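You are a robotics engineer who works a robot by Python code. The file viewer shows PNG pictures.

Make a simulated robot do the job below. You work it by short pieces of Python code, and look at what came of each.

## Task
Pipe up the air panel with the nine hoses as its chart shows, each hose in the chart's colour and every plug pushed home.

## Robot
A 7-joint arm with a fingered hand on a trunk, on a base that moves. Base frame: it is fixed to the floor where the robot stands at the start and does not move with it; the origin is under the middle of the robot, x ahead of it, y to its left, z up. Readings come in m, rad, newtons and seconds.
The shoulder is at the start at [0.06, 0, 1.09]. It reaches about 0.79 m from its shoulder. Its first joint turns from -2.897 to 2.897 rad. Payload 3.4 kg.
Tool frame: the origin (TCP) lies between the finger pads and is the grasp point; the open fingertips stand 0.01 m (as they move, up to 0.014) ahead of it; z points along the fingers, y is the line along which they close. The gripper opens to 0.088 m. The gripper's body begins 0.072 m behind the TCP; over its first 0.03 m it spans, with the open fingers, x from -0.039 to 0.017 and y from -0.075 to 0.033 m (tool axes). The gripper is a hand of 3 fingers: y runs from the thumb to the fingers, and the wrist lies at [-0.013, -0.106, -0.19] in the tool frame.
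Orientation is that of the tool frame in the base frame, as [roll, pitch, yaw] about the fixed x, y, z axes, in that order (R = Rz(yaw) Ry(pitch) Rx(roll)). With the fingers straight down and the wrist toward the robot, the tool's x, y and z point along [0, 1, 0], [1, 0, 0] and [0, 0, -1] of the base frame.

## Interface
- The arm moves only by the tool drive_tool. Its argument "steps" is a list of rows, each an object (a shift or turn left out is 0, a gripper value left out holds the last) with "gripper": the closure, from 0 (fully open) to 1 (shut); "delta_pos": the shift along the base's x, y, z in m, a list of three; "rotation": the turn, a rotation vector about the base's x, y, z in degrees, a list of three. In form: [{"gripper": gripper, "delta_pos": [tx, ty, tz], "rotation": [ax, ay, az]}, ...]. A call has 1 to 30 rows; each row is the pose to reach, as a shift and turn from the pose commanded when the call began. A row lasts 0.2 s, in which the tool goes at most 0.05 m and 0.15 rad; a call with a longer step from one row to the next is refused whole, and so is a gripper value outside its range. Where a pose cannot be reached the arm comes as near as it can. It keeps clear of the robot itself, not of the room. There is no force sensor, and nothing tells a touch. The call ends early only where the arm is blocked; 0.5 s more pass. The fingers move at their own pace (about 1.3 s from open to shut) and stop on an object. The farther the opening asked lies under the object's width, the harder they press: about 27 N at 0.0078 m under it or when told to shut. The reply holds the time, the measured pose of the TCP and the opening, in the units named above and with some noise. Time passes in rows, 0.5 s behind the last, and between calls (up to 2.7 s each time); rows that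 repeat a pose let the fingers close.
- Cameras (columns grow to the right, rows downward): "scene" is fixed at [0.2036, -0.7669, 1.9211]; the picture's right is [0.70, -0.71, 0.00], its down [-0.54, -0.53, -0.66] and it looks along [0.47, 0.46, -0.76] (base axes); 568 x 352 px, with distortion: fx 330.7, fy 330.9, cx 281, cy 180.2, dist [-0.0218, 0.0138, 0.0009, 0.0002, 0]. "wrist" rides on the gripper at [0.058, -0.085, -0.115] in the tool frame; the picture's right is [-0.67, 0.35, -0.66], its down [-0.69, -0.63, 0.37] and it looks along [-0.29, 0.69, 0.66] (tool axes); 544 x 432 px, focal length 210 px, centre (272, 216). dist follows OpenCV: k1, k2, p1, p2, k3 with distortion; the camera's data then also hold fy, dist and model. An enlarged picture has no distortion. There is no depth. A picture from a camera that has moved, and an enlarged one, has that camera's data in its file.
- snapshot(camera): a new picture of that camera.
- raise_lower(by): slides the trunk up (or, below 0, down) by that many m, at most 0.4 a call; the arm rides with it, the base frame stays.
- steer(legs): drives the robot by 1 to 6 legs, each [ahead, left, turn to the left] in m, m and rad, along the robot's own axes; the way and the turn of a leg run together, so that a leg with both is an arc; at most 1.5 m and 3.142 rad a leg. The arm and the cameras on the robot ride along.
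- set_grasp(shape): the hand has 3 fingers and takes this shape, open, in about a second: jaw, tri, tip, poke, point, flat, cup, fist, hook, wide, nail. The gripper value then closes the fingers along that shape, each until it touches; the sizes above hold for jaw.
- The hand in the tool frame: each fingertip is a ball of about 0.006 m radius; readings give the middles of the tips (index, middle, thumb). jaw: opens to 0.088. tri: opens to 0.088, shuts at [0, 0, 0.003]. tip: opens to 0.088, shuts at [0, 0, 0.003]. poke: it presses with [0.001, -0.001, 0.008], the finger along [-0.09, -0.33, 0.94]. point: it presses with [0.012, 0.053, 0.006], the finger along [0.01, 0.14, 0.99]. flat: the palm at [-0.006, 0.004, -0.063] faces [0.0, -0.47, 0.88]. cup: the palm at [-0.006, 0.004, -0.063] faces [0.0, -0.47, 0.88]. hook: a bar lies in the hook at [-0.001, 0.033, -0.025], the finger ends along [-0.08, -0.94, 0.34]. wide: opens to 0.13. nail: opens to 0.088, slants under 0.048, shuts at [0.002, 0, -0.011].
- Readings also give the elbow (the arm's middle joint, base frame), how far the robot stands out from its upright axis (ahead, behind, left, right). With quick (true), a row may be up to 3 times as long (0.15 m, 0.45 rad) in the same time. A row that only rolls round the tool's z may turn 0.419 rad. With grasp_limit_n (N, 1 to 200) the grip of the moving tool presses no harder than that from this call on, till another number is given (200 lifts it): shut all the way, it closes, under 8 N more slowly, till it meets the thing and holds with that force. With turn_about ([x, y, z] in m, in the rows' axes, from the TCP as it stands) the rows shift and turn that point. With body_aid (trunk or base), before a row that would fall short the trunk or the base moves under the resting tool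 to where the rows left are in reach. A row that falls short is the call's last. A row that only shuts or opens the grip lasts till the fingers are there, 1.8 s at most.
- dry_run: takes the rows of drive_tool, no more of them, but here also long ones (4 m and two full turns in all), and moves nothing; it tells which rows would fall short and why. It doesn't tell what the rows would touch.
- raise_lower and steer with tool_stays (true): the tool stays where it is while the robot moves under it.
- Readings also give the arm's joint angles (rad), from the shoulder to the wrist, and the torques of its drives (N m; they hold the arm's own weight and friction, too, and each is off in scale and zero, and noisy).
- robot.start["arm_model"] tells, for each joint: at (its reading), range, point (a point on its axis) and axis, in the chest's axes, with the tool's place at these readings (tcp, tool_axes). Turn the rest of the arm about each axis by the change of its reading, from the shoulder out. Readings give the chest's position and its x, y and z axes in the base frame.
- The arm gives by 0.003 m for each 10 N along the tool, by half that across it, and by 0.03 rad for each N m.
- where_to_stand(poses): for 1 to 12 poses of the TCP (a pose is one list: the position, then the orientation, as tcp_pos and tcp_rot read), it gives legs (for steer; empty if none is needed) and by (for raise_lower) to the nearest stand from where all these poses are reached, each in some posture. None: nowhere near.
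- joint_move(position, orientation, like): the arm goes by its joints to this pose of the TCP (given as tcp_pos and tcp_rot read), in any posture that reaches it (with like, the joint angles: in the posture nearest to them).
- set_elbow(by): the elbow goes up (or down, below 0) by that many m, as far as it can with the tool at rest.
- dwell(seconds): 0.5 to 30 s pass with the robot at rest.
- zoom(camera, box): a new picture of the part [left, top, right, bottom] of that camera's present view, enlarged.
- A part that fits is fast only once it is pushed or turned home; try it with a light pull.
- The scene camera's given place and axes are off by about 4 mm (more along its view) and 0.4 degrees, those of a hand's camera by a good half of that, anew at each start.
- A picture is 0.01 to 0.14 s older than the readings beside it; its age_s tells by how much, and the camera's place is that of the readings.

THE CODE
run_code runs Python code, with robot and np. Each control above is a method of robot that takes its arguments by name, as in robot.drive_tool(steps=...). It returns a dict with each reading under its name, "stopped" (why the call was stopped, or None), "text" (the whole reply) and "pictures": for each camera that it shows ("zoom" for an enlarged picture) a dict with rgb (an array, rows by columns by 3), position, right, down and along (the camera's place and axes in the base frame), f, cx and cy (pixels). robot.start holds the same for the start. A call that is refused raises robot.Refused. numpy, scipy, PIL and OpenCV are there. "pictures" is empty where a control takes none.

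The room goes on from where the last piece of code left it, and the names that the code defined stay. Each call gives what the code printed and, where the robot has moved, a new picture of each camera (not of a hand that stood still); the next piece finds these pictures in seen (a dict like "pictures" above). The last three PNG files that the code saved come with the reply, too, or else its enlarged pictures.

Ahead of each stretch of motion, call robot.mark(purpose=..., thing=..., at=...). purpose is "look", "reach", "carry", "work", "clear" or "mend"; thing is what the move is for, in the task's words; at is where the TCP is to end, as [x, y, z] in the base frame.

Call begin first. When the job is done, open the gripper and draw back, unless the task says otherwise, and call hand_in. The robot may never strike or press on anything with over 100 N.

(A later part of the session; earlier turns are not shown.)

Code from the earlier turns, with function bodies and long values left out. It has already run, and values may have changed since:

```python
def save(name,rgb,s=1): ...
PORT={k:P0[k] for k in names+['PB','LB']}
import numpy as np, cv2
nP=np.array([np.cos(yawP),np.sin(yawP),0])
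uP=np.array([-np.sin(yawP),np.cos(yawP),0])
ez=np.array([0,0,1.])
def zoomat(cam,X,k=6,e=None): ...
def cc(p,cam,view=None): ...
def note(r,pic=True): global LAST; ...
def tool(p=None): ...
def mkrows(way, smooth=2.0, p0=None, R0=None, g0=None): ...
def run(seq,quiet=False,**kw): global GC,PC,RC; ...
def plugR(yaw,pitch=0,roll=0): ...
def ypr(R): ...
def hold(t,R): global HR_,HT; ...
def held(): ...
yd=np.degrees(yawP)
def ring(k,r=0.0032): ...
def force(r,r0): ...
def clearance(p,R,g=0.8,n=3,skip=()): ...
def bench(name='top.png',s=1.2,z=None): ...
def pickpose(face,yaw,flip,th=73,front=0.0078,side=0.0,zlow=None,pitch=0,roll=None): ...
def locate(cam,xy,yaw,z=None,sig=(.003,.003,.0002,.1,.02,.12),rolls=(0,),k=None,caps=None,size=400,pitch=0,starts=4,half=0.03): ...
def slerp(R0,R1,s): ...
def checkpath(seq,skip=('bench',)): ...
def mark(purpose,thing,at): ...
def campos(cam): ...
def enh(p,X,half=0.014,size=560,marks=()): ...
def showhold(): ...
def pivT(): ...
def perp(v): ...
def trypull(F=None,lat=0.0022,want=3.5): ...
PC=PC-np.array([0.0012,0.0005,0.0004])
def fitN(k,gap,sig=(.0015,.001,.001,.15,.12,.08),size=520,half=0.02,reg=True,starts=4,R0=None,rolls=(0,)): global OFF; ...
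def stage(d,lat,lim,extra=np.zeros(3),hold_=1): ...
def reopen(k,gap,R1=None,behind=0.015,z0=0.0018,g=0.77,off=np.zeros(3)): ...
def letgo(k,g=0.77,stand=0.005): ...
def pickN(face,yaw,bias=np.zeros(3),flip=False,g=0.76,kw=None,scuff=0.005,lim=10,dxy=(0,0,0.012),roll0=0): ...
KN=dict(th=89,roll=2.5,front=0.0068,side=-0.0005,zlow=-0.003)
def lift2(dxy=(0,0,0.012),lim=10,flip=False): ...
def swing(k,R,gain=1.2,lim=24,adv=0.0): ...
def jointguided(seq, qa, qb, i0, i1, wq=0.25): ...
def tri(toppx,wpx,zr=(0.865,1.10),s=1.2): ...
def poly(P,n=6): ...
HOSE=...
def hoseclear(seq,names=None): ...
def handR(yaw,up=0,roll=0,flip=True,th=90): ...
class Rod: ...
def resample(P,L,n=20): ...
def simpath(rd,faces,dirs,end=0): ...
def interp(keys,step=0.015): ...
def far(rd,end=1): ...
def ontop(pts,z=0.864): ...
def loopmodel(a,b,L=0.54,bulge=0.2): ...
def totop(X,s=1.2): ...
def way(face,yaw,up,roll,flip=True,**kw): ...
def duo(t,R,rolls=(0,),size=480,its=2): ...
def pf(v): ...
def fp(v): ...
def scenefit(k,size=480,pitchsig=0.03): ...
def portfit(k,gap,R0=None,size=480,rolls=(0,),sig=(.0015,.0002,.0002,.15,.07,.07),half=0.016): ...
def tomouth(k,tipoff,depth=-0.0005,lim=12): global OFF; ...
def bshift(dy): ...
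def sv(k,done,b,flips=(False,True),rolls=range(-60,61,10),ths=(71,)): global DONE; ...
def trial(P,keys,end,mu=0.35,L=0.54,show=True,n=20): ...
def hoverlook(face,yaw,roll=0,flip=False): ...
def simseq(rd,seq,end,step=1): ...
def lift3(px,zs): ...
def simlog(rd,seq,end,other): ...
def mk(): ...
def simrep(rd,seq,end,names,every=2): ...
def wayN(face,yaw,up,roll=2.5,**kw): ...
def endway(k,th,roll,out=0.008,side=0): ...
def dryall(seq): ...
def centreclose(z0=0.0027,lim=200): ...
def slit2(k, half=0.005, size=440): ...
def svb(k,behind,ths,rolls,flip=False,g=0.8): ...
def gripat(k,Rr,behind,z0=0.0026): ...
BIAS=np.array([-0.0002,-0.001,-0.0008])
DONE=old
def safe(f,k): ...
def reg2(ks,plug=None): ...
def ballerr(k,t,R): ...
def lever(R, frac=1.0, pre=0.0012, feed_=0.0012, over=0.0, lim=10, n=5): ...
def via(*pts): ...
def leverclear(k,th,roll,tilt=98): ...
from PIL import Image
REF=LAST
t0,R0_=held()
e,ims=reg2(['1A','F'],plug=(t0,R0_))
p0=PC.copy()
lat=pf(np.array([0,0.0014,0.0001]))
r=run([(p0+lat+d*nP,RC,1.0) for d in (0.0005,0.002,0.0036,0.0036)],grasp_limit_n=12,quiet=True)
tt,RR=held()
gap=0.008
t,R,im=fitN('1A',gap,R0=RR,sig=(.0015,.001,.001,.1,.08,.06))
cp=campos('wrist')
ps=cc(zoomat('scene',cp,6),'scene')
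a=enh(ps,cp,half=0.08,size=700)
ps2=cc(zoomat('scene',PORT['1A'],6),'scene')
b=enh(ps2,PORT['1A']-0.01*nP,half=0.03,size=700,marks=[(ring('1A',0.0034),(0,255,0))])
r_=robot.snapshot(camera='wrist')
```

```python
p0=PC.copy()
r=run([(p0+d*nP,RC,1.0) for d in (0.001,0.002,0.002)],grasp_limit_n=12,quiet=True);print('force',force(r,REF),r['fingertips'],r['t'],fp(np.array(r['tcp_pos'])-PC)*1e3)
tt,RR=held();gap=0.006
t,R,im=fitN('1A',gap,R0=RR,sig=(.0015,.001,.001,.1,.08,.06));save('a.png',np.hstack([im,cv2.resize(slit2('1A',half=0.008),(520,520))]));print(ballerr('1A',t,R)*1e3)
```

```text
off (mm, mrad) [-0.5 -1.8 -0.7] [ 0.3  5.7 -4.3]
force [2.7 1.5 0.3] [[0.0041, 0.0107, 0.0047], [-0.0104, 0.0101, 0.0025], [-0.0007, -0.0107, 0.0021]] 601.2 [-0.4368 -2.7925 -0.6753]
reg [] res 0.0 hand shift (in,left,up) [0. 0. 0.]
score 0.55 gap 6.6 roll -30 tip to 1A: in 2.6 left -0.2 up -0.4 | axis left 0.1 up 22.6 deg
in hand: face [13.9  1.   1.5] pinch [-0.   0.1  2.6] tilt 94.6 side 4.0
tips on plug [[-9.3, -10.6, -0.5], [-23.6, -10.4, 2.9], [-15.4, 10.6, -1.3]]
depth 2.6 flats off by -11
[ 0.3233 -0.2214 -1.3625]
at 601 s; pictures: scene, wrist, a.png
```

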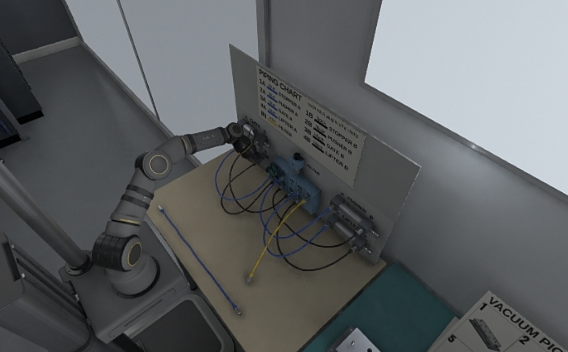

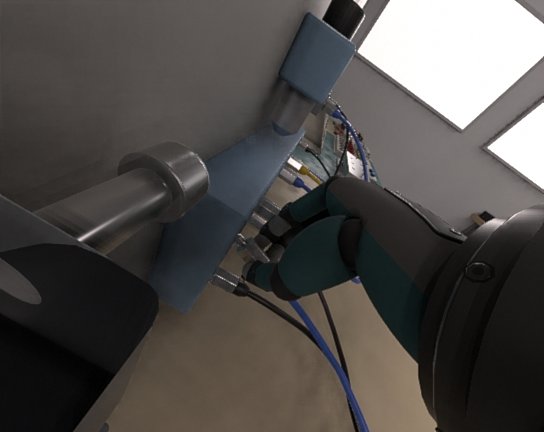

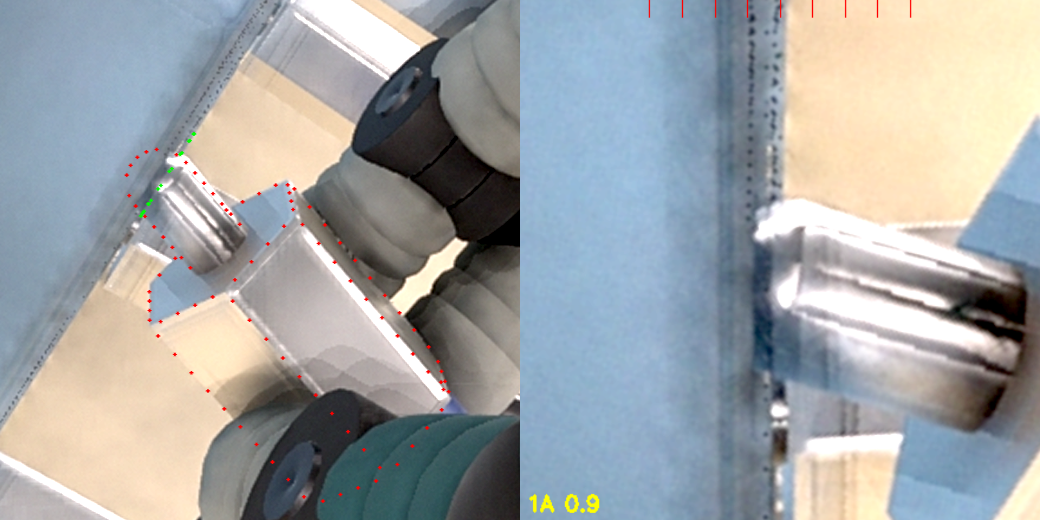

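```python
def lever(R,frac=1.0,pre=0.0012,feed_=0.0012,over=0.0,lim=10,n=5,extra=np.zeros(3)):
    # swing the grip about the pin's tip until the plug lies along the port's axis
    a=R[:,0];pv,s=pivT();Lr=s+0.009;ang=np.arccos(a@nP);w=perp(a);p0=PC.copy();seq=[(p0+pre*nP+0.5*extra,RC,1.0)] if pre>0 else []
    for f in np.linspace(0,1,n+1)[1:]:
        b=ang-(ang*frac+np.radians(over))*f;a2=np.cos(b)*nP+np.sin(b)*w;seq.append((p0+Lr*(a-a2)+(pre+feed_*f)*nP+extra,RC,1.0))
    print('hand moves',(fp(seq[-1][0]-p0)*1e3).round(1));r=run(seq+[seq[-1]],grasp_limit_n=lim,quiet=True);print('force',force(r,REF),r['fingertips']);return r
r=lever(R,frac=0.75,pre=0.0008,feed_=0.0014,lim=10,extra=-0.0008*uP)
t,R,im=fitN('1A',0.006,R0=plugR(yd,-8,-29));save('a.png',np.hstack([im,cv2.resize(slit2('1A',half=0.008),(520,520))]));print(clearance(PC,RC,0.87,4))
```

```text
hand moves [ 0.7 -0.8  6. ]
 off (mm, mrad) [-0.3 -2.8 -1.5] [ 0.5  3.  -5.2]
force [3.7 1.6 2.4] [[0.0043, 0.0104, 0.0041], [-0.0093, 0.0101, 0.0027], [-0.0018, -0.0105, 0.0017]]
reg [] res 0.0 hand shift (in,left,up) [0. 0. 0.]
score 0.52 gap 5.5 roll -30 tip to 1A: in 4.2 left -1.1 up 0.1 | axis left 2.5 up 13.2 deg
in hand: face [13.1 -0.   4.5] pinch [-0.8  0.   3.4] tilt 85.7 side -0.2
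tips on plug [[-8.9, -10.2, 1.7], [-22.5, -9.8, 2.0], [-15.0, 10.7, -0.5]]
depth 3.5 flats off by -11
[('finger-plug2A', 8.0), ('finger-valve', 8.2), ('flange-hoseGB', 10.2), ('finger-hose2A', 12.6)]
at 603 s; pictures: scene, wrist, a.png
```

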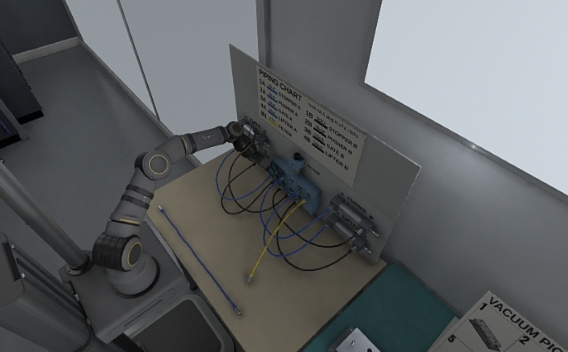

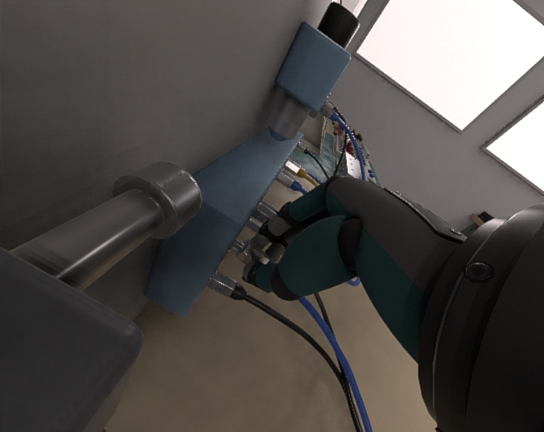

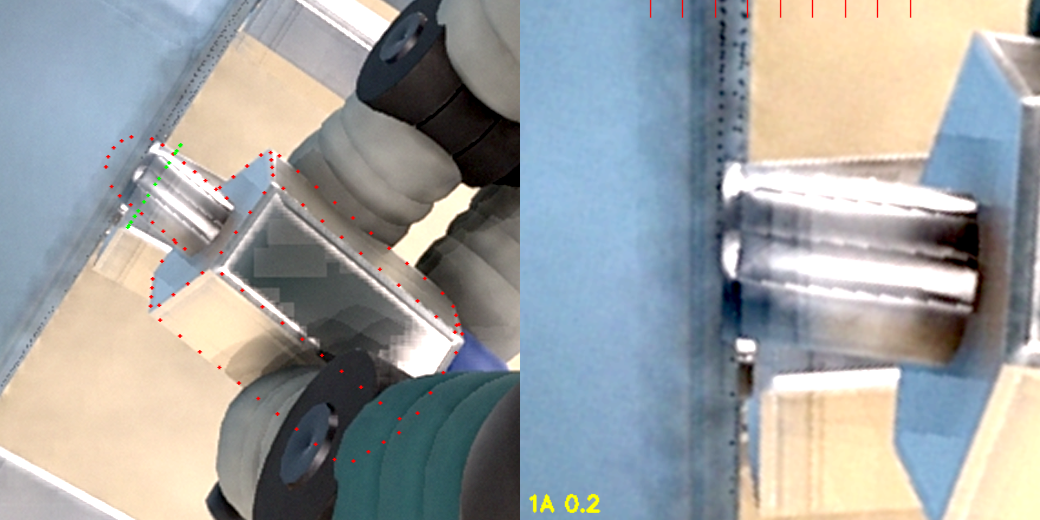

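```python
r=lever(R,frac=0.85,pre=0,feed_=0.0022,lim=8,extra=-0.0004*uP)
t,R,im=fitN('1A',0.005,R0=plugR(yd,-4,-29));save('a.png',np.hstack([im,cv2.resize(slit2('1A',half=0.008),(520,520))]));print(clearance(PC,RC,0.87,4))
```

```text
hand moves [1.7 0.3 3.9]
 off (mm, mrad) [-1.7 -1.3 -1.8] [-0.7  5.9 -1.9]
force [5.4 1.3 2.3] [[0.0043, 0.011, 0.0037], [-0.0097, 0.0108, 0.0036], [-0.0018, -0.0105, 0.0017]]
reg [] res 0.0 hand shift (in,left,up) [0. 0. 0.]
score 0.54 gap 6.5 roll -31 tip to 1A: in 3.5 left -0.4 up -1.2 | axis left 1.3 up 4.4 deg
in hand: face [11.   0.3  7.4] pinch [-2.6  0.4  4.2] tilt 76.9 side -0.5
tips on plug [[-7.5, -10.1, 4.1], [-21.1, -10.4, 1.0], [-13.7, 11.2, 0.5]]
depth 4.9 flats off by -10
[('finger-valve', 6.6), ('finger-plug2A', 9.8), ('flange-hoseGB', 11.0), ('thumb-valve', 12.0)]
at 604 s; pictures: scene, wrist, a.png
```

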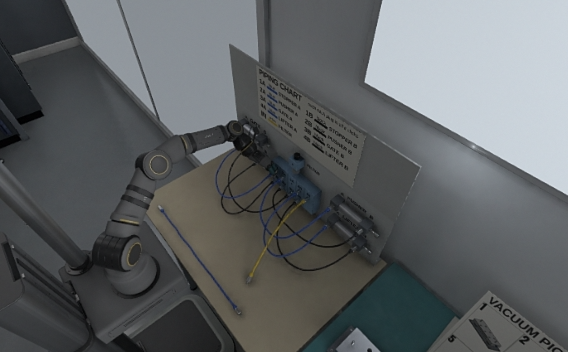

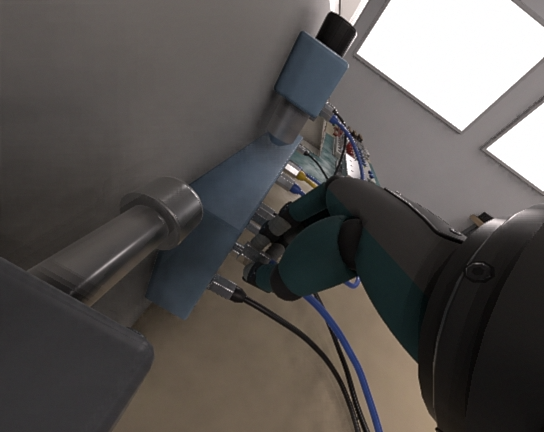

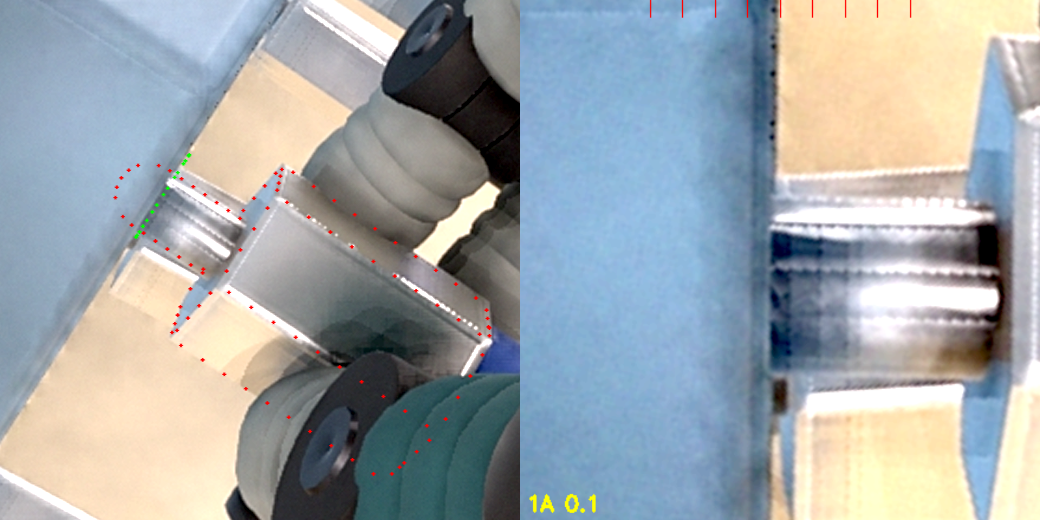

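```python
r=stage(0.0062,0.0007,24,extra=-0.0005*ez)
t,R,im=fitN('1A',0.003,R0=plugR(yd,-2,-30));save('a.png',np.hstack([im,cv2.resize(slit2('1A',half=0.008),(520,520))]));print(clearance(PC,RC,0.87,4))
```

```text
off (mm, mrad) [-3.7 -2.6 -0.1] [ 0.2  6.1 -6.2]
force [10.3  1.3  0.6] [[0.004, 0.0102, 0.0037], [-0.0097, 0.0108, 0.0036], [-0.0023, -0.01, 0.0026]]
reg [] res 0.0 hand shift (in,left,up) [0. 0. 0.]
score 0.59 gap 3.8 roll -34 tip to 1A: in 6.2 left -0.9 up -1.1 | axis left 2.3 up 0.2 deg
in hand: face [ 9.3 -0.   7.1] pinch [-4.   0.6  3. ] tilt 73.0 side -2.6
tips on plug [[-6.6, -9.4, 3.6], [-19.7, -10.2, -0.3], [-12.0, 10.5, -1.1]]
depth 4.3 flats off by -7
[('finger-valve', 0.4), ('thumb-valve', 5.8), ('flange-hoseGB', 9.0), ('finger-plug2A', 10.4)]
at 605 s; pictures: scene, wrist, a.png
```

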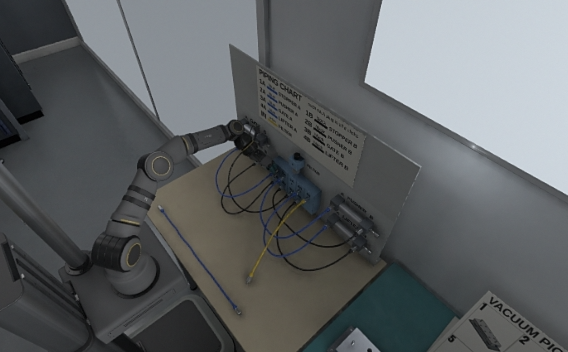

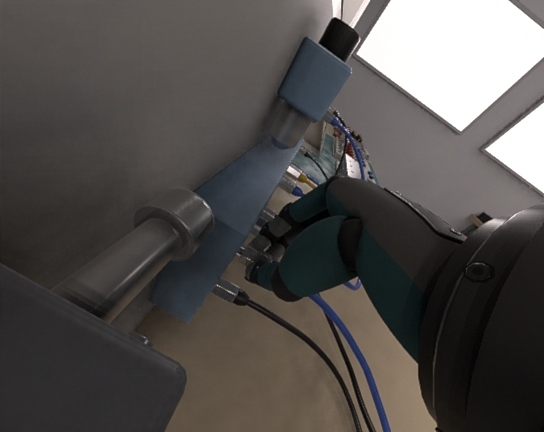

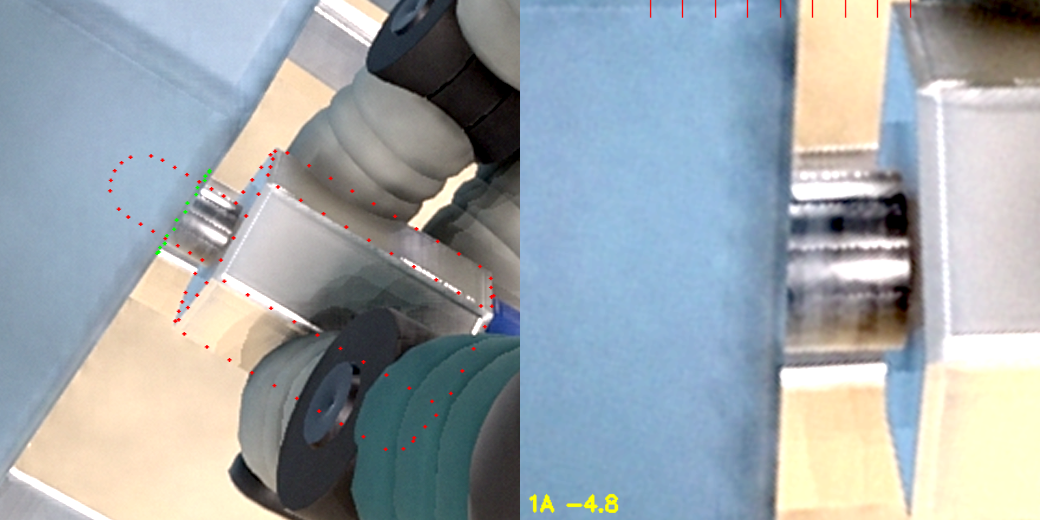

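```python
r=stage(0.0068,0.0011,200)
t,R,im=fitN('1A',0.0012,R0=plugR(yd,0,-33));save('a.png',np.hstack([im,cv2.resize(slit2('1A',half=0.008),(520,520))]));print(clearance(tool()[0],RC,0.87,4))
```

```text
off (mm, mrad) [-4.6 -2.5  0.4] [-0.3  8.  -7.7]
force [16.1  2.2  0.7] [[0.0032, 0.01, 0.0038], [-0.0092, 0.0098, 0.0031], [-0.0018, -0.0101, 0.0017]]
reg [] res 0.0 hand shift (in,left,up) [0. 0. 0.]
score 0.57 gap 1.3 roll -36 tip to 1A: in 8.7 left -1.6 up -0.2 | axis left -5.2 up -0.8 deg
in hand: face [6.4 0.7 5.4] pinch [-6.7 -0.5  0.8] tilt 70.7 side 4.6
tips on plug [[-2.8, -9.3, 2.3], [-14.7, -10.7, -1.0], [-9.8, 10.0, -1.2]]
depth 3.1 flats off by -5
[('finger-valve', -2.1), ('thumb-valve', 3.4), ('finger-plug2A', 8.6), ('cam-plate', 8.9)]
at 606 s; pictures: scene, wrist, a.png
```

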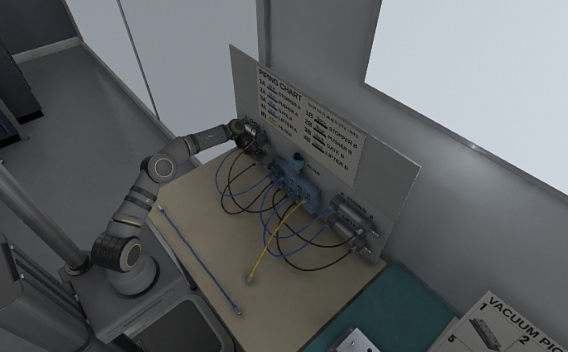

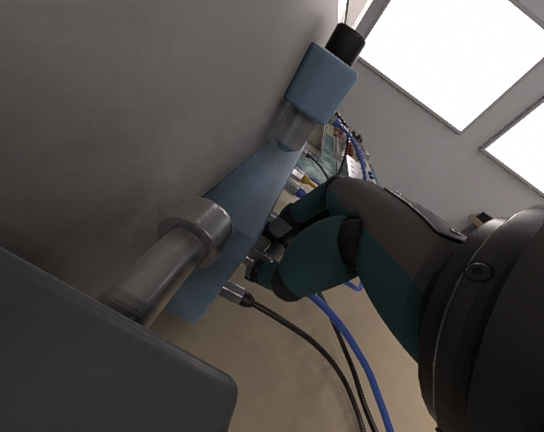

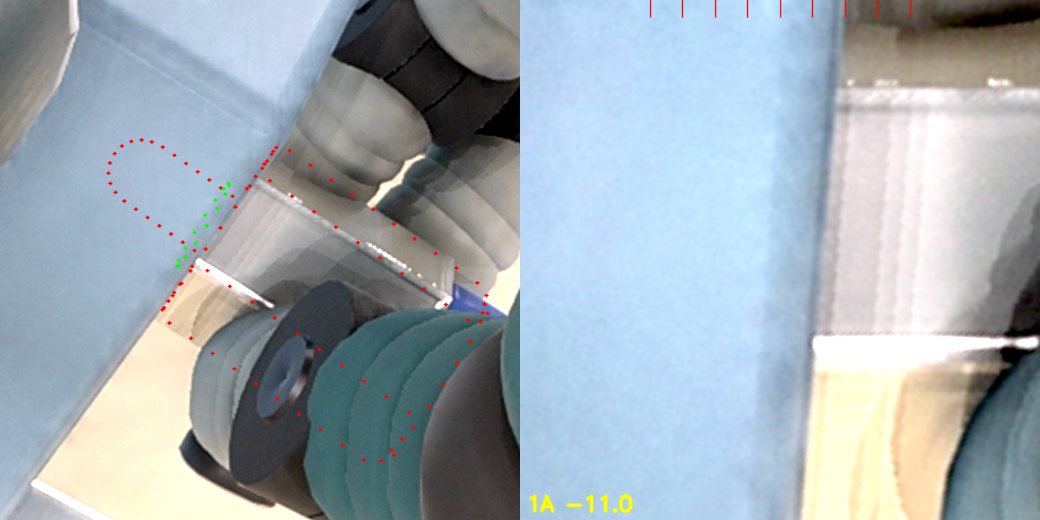

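```python
OFF=np.zeros(3);print(BIAS)
r=reopen('1A',0.0013,behind=0.0165,z0=0.0026,g=0.78);REF=LAST
t,R,im=fitN('1A',0.0012,R0=plugR(yd,0,-36));save('a.png',np.hstack([im,cv2.resize(slit2('1A',half=0.005),(520,520))]));print(clearance(tool()[0],RC,0.8,4))
```

```text
[-0.0002 -0.001  -0.0008]
shift [-8.8  1.7 -0.3]
 off (mm, mrad) [ 0.8 -0.6 -0. ] [1.1 1.8 0.1]
reg [] res 0.0 hand shift (in,left,up) [0. 0. 0.]
score 0.62 gap -0.7 roll -33 tip to 1A: in 10.7 left -0.1 up -0.1 | axis left -0.4 up 0.1 deg
in hand: face [16.3  0.8  8.9] pinch [3.  0.7 4.6] tilt 72.1 side 0.4
tips on plug [[-12.6, -15.7, 4.0], [-26.0, -15.8, 0.4], [-18.2, 16.8, -1.9]]
depth 3.6 flats off by -8
[('finger-valve', 6.5), ('finger-plug2A', 6.6), ('flange-hoseGB', 11.1), ('finger-hose2A', 11.2)]
at 608 s; pictures: scene, wrist, a.png
```

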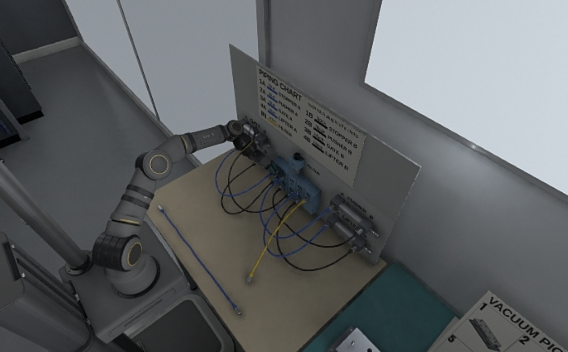

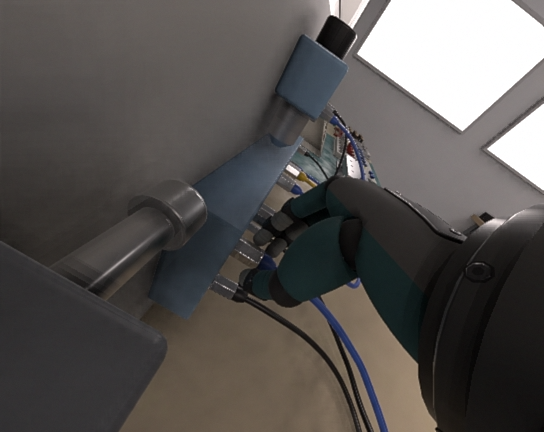

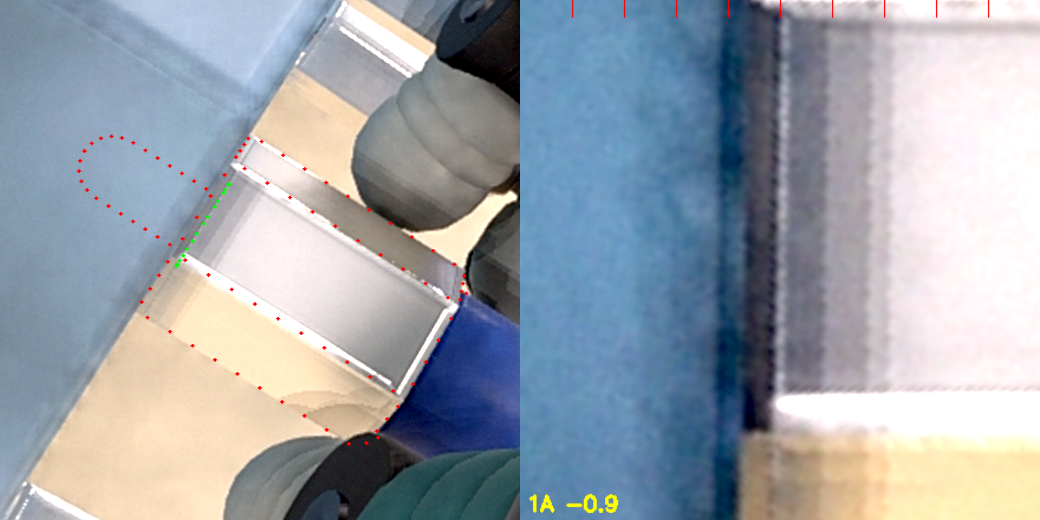

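```python
mark('work','blue hose plug into valve port 1A',PC+0.009*nP)
r=centreclose();r=stage(0.0095,0.0024,200)
t,R,im=fitN('1A',0.0003,R0=plugR(yd,0,-34));save('a.png',np.hstack([im,cv2.resize(slit2('1A',half=0.005),(520,520))]));print(clearance(tool()[0],RC,0.87,4))
```

```text
centre [ 0.  -0.6 -0.8]
 off (mm, mrad) [ 1.   0.1 -0.9] [0.6 5.5 0.1]
[-0.9  0.   0.4] [[0.0038, 0.0092, 0.0027], [-0.0095, 0.0106, 0.0023], [0.0003, -0.0097, 0.0023]]
 off (mm, mrad) [-5.9 -1.8  0.1] [ 0.3  7.4 -9.7]
force [17.3  1.3  0.5] [[0.0044, 0.011, 0.0031], [-0.0095, 0.0106, 0.0023], [-0.0034, -0.0091, 0.0022]]
reg [] res 0.0 hand shift (in,left,up) [0. 0. 0.]
score 0.53 gap 0.7 roll -34 tip to 1A: in 9.3 left -1.1 up -1.0 | axis left -2.4 up -0.4 deg
in hand: face [12.5  1.4  7.3] pinch [-0.8  1.   2.9] tilt 71.7 side 1.8
tips on plug [[-8.7, -9.4, 3.3], [-22.1, -10.1, -0.2], [-17.0, 9.8, -2.1]]
depth 3.2 flats off by -7
[('finger-valve', 3.7), ('thumb-valve', 9.1), ('finger-plug2A', 9.3), ('flange-hoseGB', 9.8)]
at 610 s; pictures: scene, wrist, a.png
```

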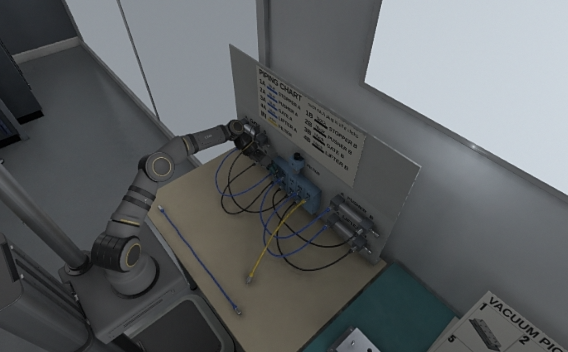

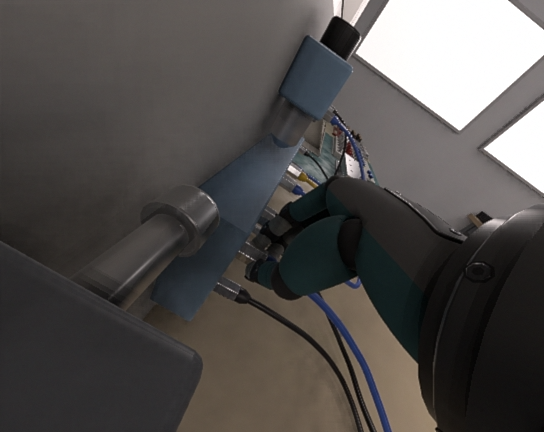

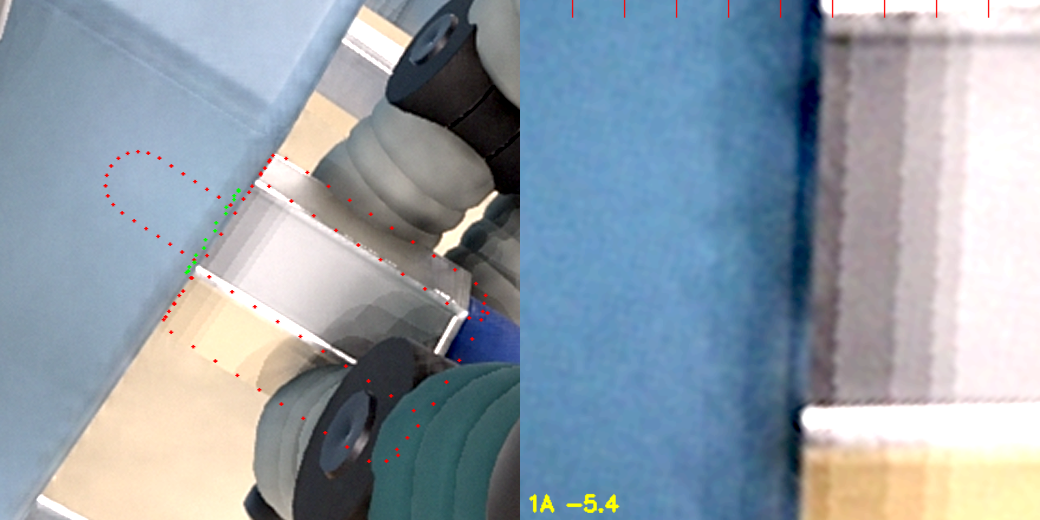

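```python
r=stage(0.0012,0.0,200,hold_=0)
r=trypull(lat=0.0024,want=4.5)
t,R,im=fitN('1A',0.0003,R0=plugR(yd,0,-34));save('a.png',np.hstack([im,cv2.resize(slit2('1A',half=0.005),(520,520))]))
```

```text
off (mm, mrad) [-6.  -3.2  1.4] [ -0.1  10.3 -12.2]
force [19.   1.7  0.8] [[0.0044, 0.011, 0.0031], [-0.0095, 0.0106, 0.0023], [-0.0034, -0.0091, 0.0022]]
 off (mm, mrad) [ 1.7 -0.1 -0.5] [ 1.5  1.6 -0. ]
pull [-3.4 -0.8 -0.3]
reg [] res 0.0 hand shift (in,left,up) [0. 0. 0.]
score 0.58 gap -0.5 roll -35 tip to 1A: in 10.5 left 0.2 up -0.2 | axis left -0.2 up -0.1 deg
in hand: face [15.5  0.8  7.3] pinch [2.2 0.7 3. ] tilt 72.0 side 0.2
tips on plug [[-12.0, -8.6, 2.5], [-25.3, -10.3, -1.0], [-17.3, 9.5, -2.3]]
depth 2.3 flats off by -6
at 612 s; pictures: scene, wrist, a.png
```

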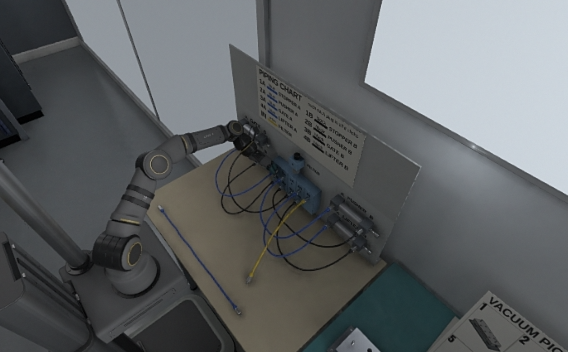

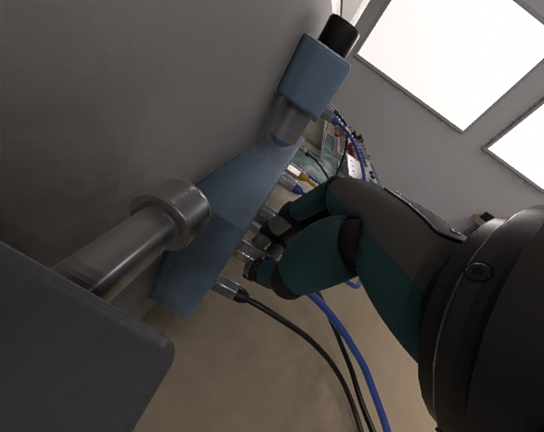

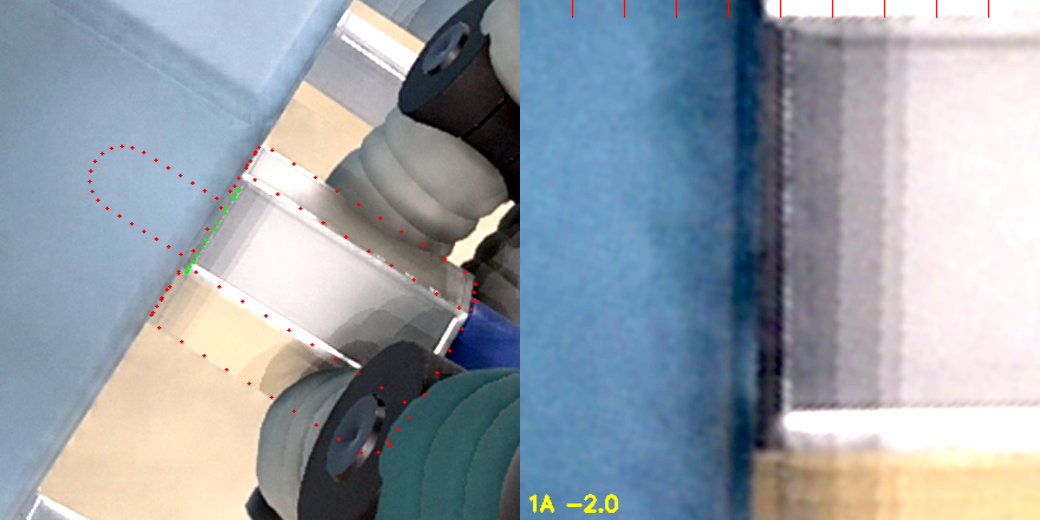

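```python
r=letgo('1A',stand=0.003);OFF=np.zeros(3)
save('a.png',np.hstack([slit2(k) for k in ['1A','1B','2A']]))
```

```text
off (mm, mrad) [ 1.4 -1.3 -0.1] [ 1.3  2.6 -1.7]
at 613 s; pictures: scene, wrist, a.png
```

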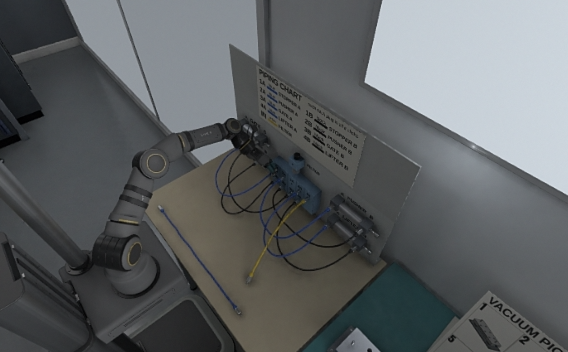

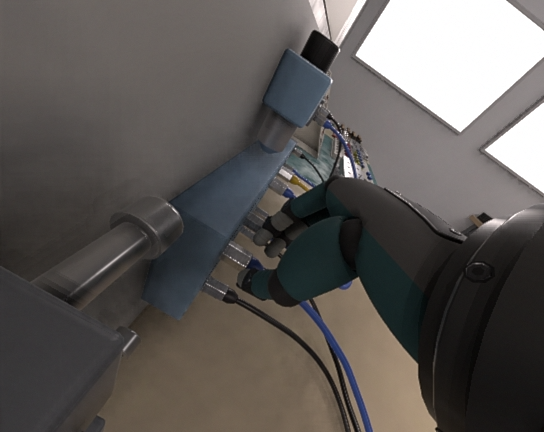

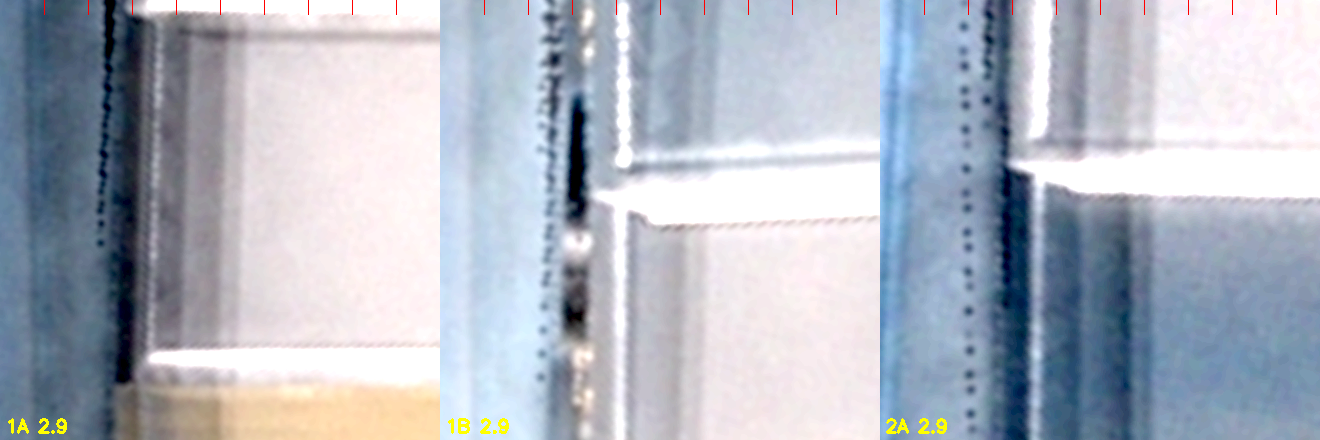

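```python
DONE.append('1A')
t,R,im=locate('scene',np.array([0.4275,0.105]),85);print(t,ypr(R));save('a.png',im)
bench('top.png')
for th in (67,69,71):
    for roll in (45,52,60,68): leverclear('GA',th,roll,tilt=97)
```

```text
scene face [0.4287 0.1113 0.8676] ypr [85.5 -0.1 -1.5] score 0.56
[0.4287 0.1113 0.8676] [85.5 -0.1 -1.5]
GA 67 45 ['finger-Gbarrel 18', 'finger-Gbarrel 13', 'finger-Gbarrel 13', 'finger-Gbarrel 12', 'finger-Gbarrel 4'] reach 0.570
GA 67 52 ['finger-Gbarrel 18', 'finger-Gbarrel 13', 'finger-Gbarrel 13', 'finger-Gbarrel 12', 'finger-Gbarrel 4'] reach 0.559
GA 67 60 ['finger-Gbarrel 18', 'finger-Gbarrel 13', 'finger-Gbarrel 13', 'finger-Gbarrel 12', 'finger-Gbarrel 4'] reach 0.548
GA 67 68 ['finger-Gbarrel 18', 'finger-Gbarrel 13', 'finger-Gbarrel 13', 'finger-Gbarrel 12', 'finger-Gbarrel 4'] reach 0.538
GA 69 45 ['finger-Gbarrel 18', 'finger-Gbarrel 13', 'finger-Gbarrel 13', 'finger-Gbarrel 12', 'finger-Gbarrel 4'] reach 0.575
GA 69 52 ['finger-Gbarrel 18', 'finger-Gbarrel 13', 'finger-Gbarrel 13', 'finger-Gbarrel 12', 'finger-Gbarrel 4'] reach 0.565
GA 69 60 ['finger-Gbarrel 18', 'finger-Gbarrel 13', 'finger-Gbarrel 13', 'finger-Gbarrel 12', 'finger-Gbarrel 4'] reach 0.554
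GA 69 68 ['finger-Gbarrel 18', 'finger-Gbarrel 13', 'finger-Gbarrel 13', 'finger-Gbarrel 12', 'finger-Gbarrel 4'] reach 0.544
GA 71 45 ['finger-Gbarrel 18', 'finger-Gbarrel 13', 'finger-Gbarrel 12', 'finger-Gbarrel 11', 'finger-Gbarrel 3'] reach 0.580
GA 71 52 ['finger-Gbarrel 18', 'finger-Gbarrel 13', 'finger-Gbarrel 12', 'finger-Gbarrel 11', 'finger-Gbarrel 3'] reach 0.570
GA 71 60 ['finger-Gbarrel 18', 'finger-Gbarrel 13', 'finger-Gbarrel 12', 'finger-Gbarrel 11', 'finger-Gbarrel 3'] reach 0.559
GA 71 68 ['finger-Gbarrel 18', 'finger-Gbarrel 13', 'finger-Gbarrel 13', 'finger-Gbarrel 11', 'finger-Gbarrel 3'] reach 0.549
at 613 s; pictures: a.png, top.png
```

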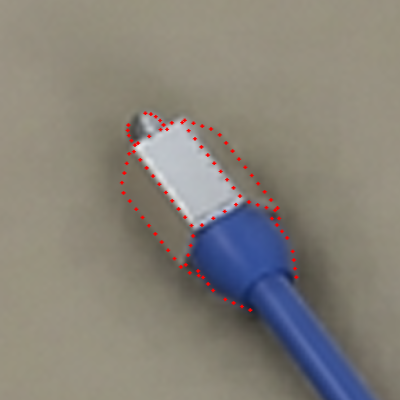

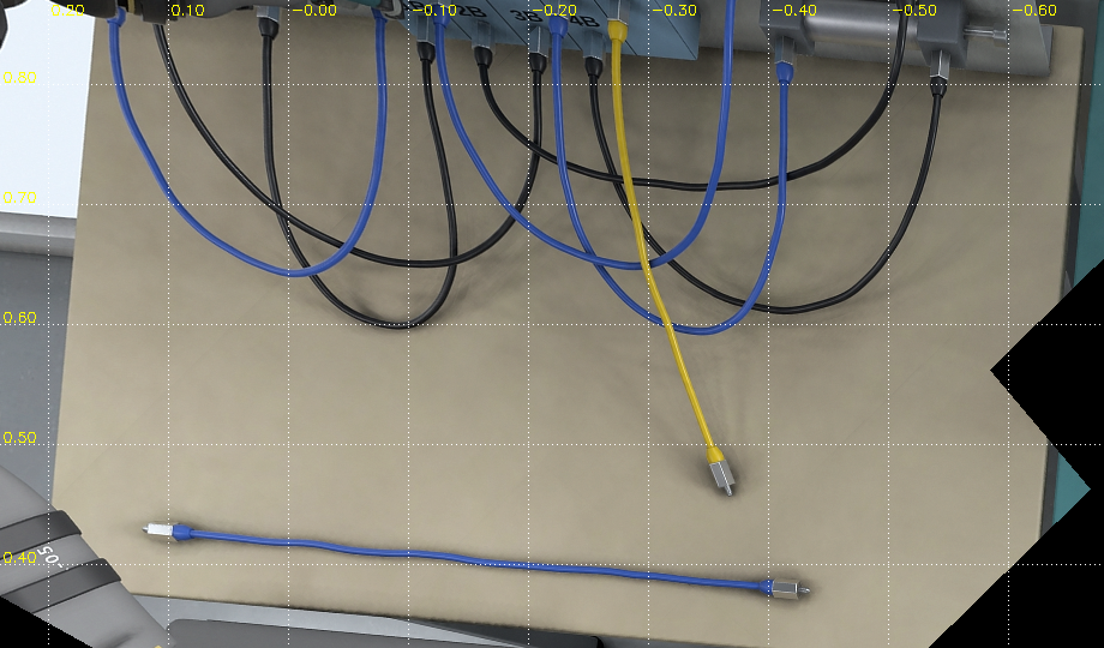

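```python
H=loopmodel('SA','1A');print(type(H),np.array(H).shape if not hasattr(H,'X') else H.X.shape)
H=np.array(H) if not hasattr(H,'X') else H.X
print(H[::5].round(3).tolist());HOSE['B2']=H;HOSE.pop('Bl2',None)
face=t.copy();yaw=85.5
pg,Rg=pickpose(face,yaw,False,**dict(KN,front=0.0085))
Rm=slerp(RC,Rg,0.15)
W=[dict(p=PC-0.02*nP+0.022*ez-0.002*uP,R=RC,v=0.02,g=0.77),dict(p=np.array([0.70,-0.135,1.045]),R=slerp(RC,Rg,0.12),v=0.04,w=0.11),dict(p=np.array([0.56,-0.02,1.02]),R=slerp(RC,Rg,0.55),v=0.045,w=0.12),dict(p=pg+np.array([0.01,-0.01,0.075]),R=slerp(RC,Rg,0.97),v=0.04,w=0.12),dict(p=pg+0.035*ez,R=Rg,v=0.02,g=0.76)]
seq=mkrows(W);print(len(seq),dryall(seq),hoseclear(seq[2:]),hoseclear(seq));checkpath(seq)
```

```text
<class 'numpy.ndarray'> (20, 3)
[[0.835, 0.076, 0.946], [0.7, 0.066, 0.911], [0.635, -0.046, 0.89], [0.706, -0.138, 0.957]]
19 every row is in reach (0.0412, 0, 'finger', 'B3') (0.0171, 0, 'finger', 'B3')
19 rows; least clearance (0, ('finger-plug1A', 15.5)) every row is in reach
at 613 s; pictures: scene, wrist
```

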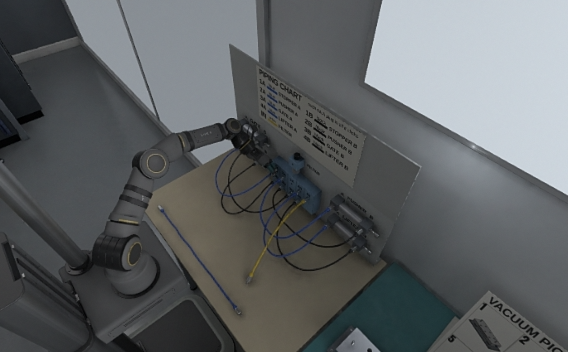

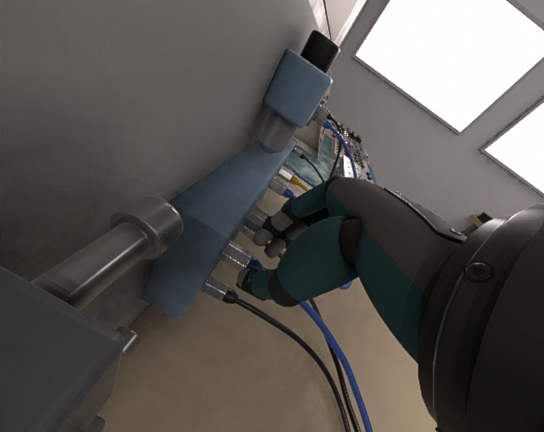

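```python
mark('reach','left plug of the last blue hose',pg)
r=run(seq+[seq[-1]],grasp_limit_n=200,quiet=True);print(r['stopped'],r['joint angles'])
t2,y2,r2,bias,im=hoverlook(face,yaw,roll=0);save('a.png',im);print(t2,y2,r2)
```

```text
off (mm, mrad) [-1.7 -1.7 -0.7] [-1.7  0.5 -0.6]
None [-1.808, 0.086, -0.649, 2.538, -1.126, 0.545, 2.155]
wrist face [0.4269 0.1112 0.8676] ypr [85.   0.2 -0.7] score 0.49
bias [-1.7 -1.7 -0.7] face diff [-1.8 -0.1 -0. ]
[0.4269 0.1112 0.8676] 85.0 -0.7
at 618 s; pictures: scene, wrist, a.png
```

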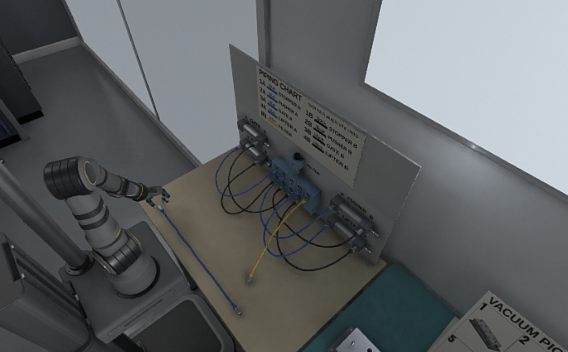

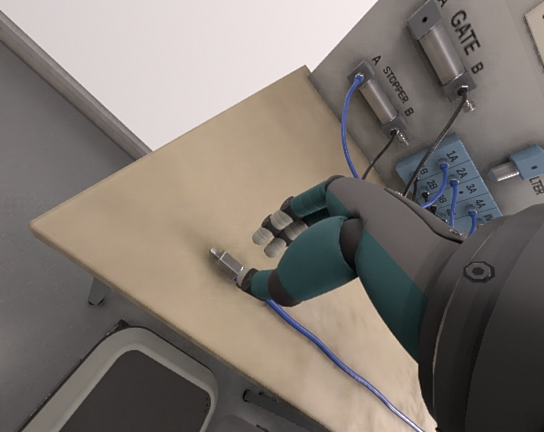

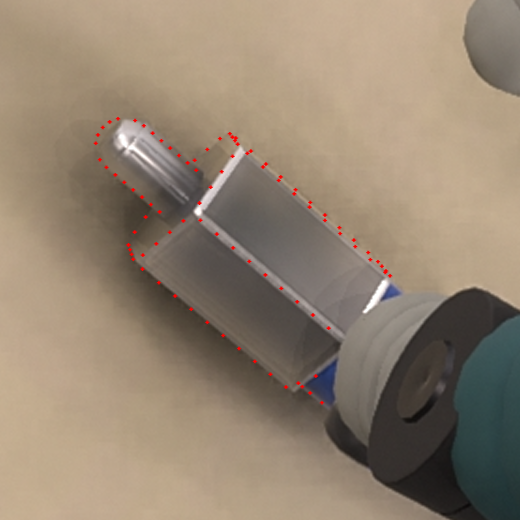

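```python
t,R,im=pickN(t2,y2,bias=bias*0.9,kw=dict(KN,front=0.0085));hold(t,R);showhold();save('a.png',im)
```

```text
off (mm, mrad) [ 0.4 -0.2  0.4] [ 3.2 -5.2 -0.4]
open 0.0109
score 0.53 [0.427  0.111  0.8675] [80.9  1.8 -8.9]
in hand: face [11.8 -3.2  1.8] pinch [-2.2 -4.2  1.1] tilt 87.2 side 4.1
tips on plug [[-5.9, -12.8, -4.0], [-20.0, -15.7, -3.1], [-12.4, 9.7, -0.5]]
depth 1.2 flats off by -19
in hand: face [11.8 -3.2  1.8] pinch [-2.2 -4.2  1.1] tilt 87.2 side 4.1
at 621 s; pictures: scene, wrist, a.png
```

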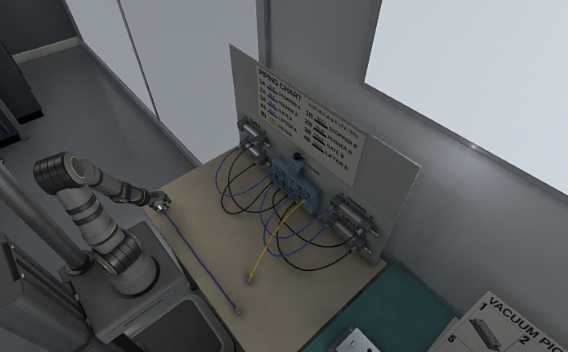

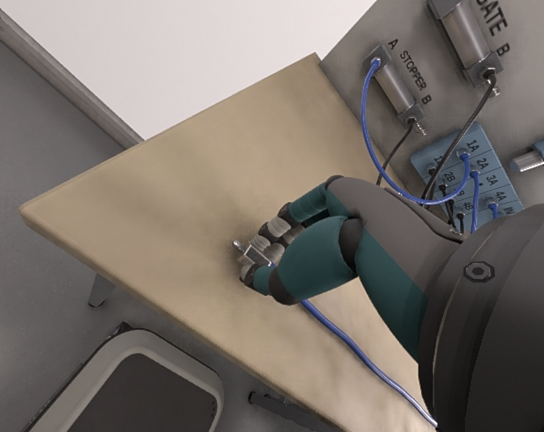

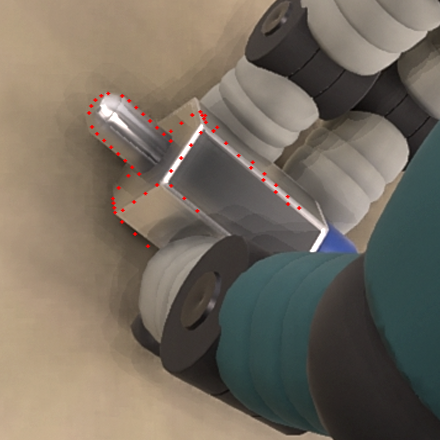

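```python
print(LAST['fingertips'])
mark('carry','blue hose plug to GATE A',PORT['GA']-0.03*nP)
t,R,im=lift2();showhold();save('a.png',im)
```

```text
[[0.0048, 0.0092, 0.005], [-0.0094, 0.0111, 0.0033], [0.0001, -0.0138, 0.0021]]
 off (mm, mrad) [ 0.4 -2.6  0.1] [ 0.3 -0.2  1.2]
open 0.011 [[0.0061, 0.0083, 0.0033], [-0.0096, 0.0098, 0.0034], [-0.0005, -0.0141, 0.0022]]
score 0.49 [0.4268 0.109  0.8902] [82.3  0.8 -8.9]
in hand: face [12.2 -3.4  1.8] pinch [-1.8 -4.1  1.3] tilt 88.3 side 2.8
tips on plug [[-4.9, -10.7, -0.3], [-20.5, -13.0, -1.0], [-12.6, 11.3, 1.5]]
depth 3.3 flats off by -19
in hand: face [11.5 -2.2  3.6] pinch [-2.5 -2.9  3.2] tilt 88.3 side 2.8
at 622 s; pictures: scene, wrist, a.png
```

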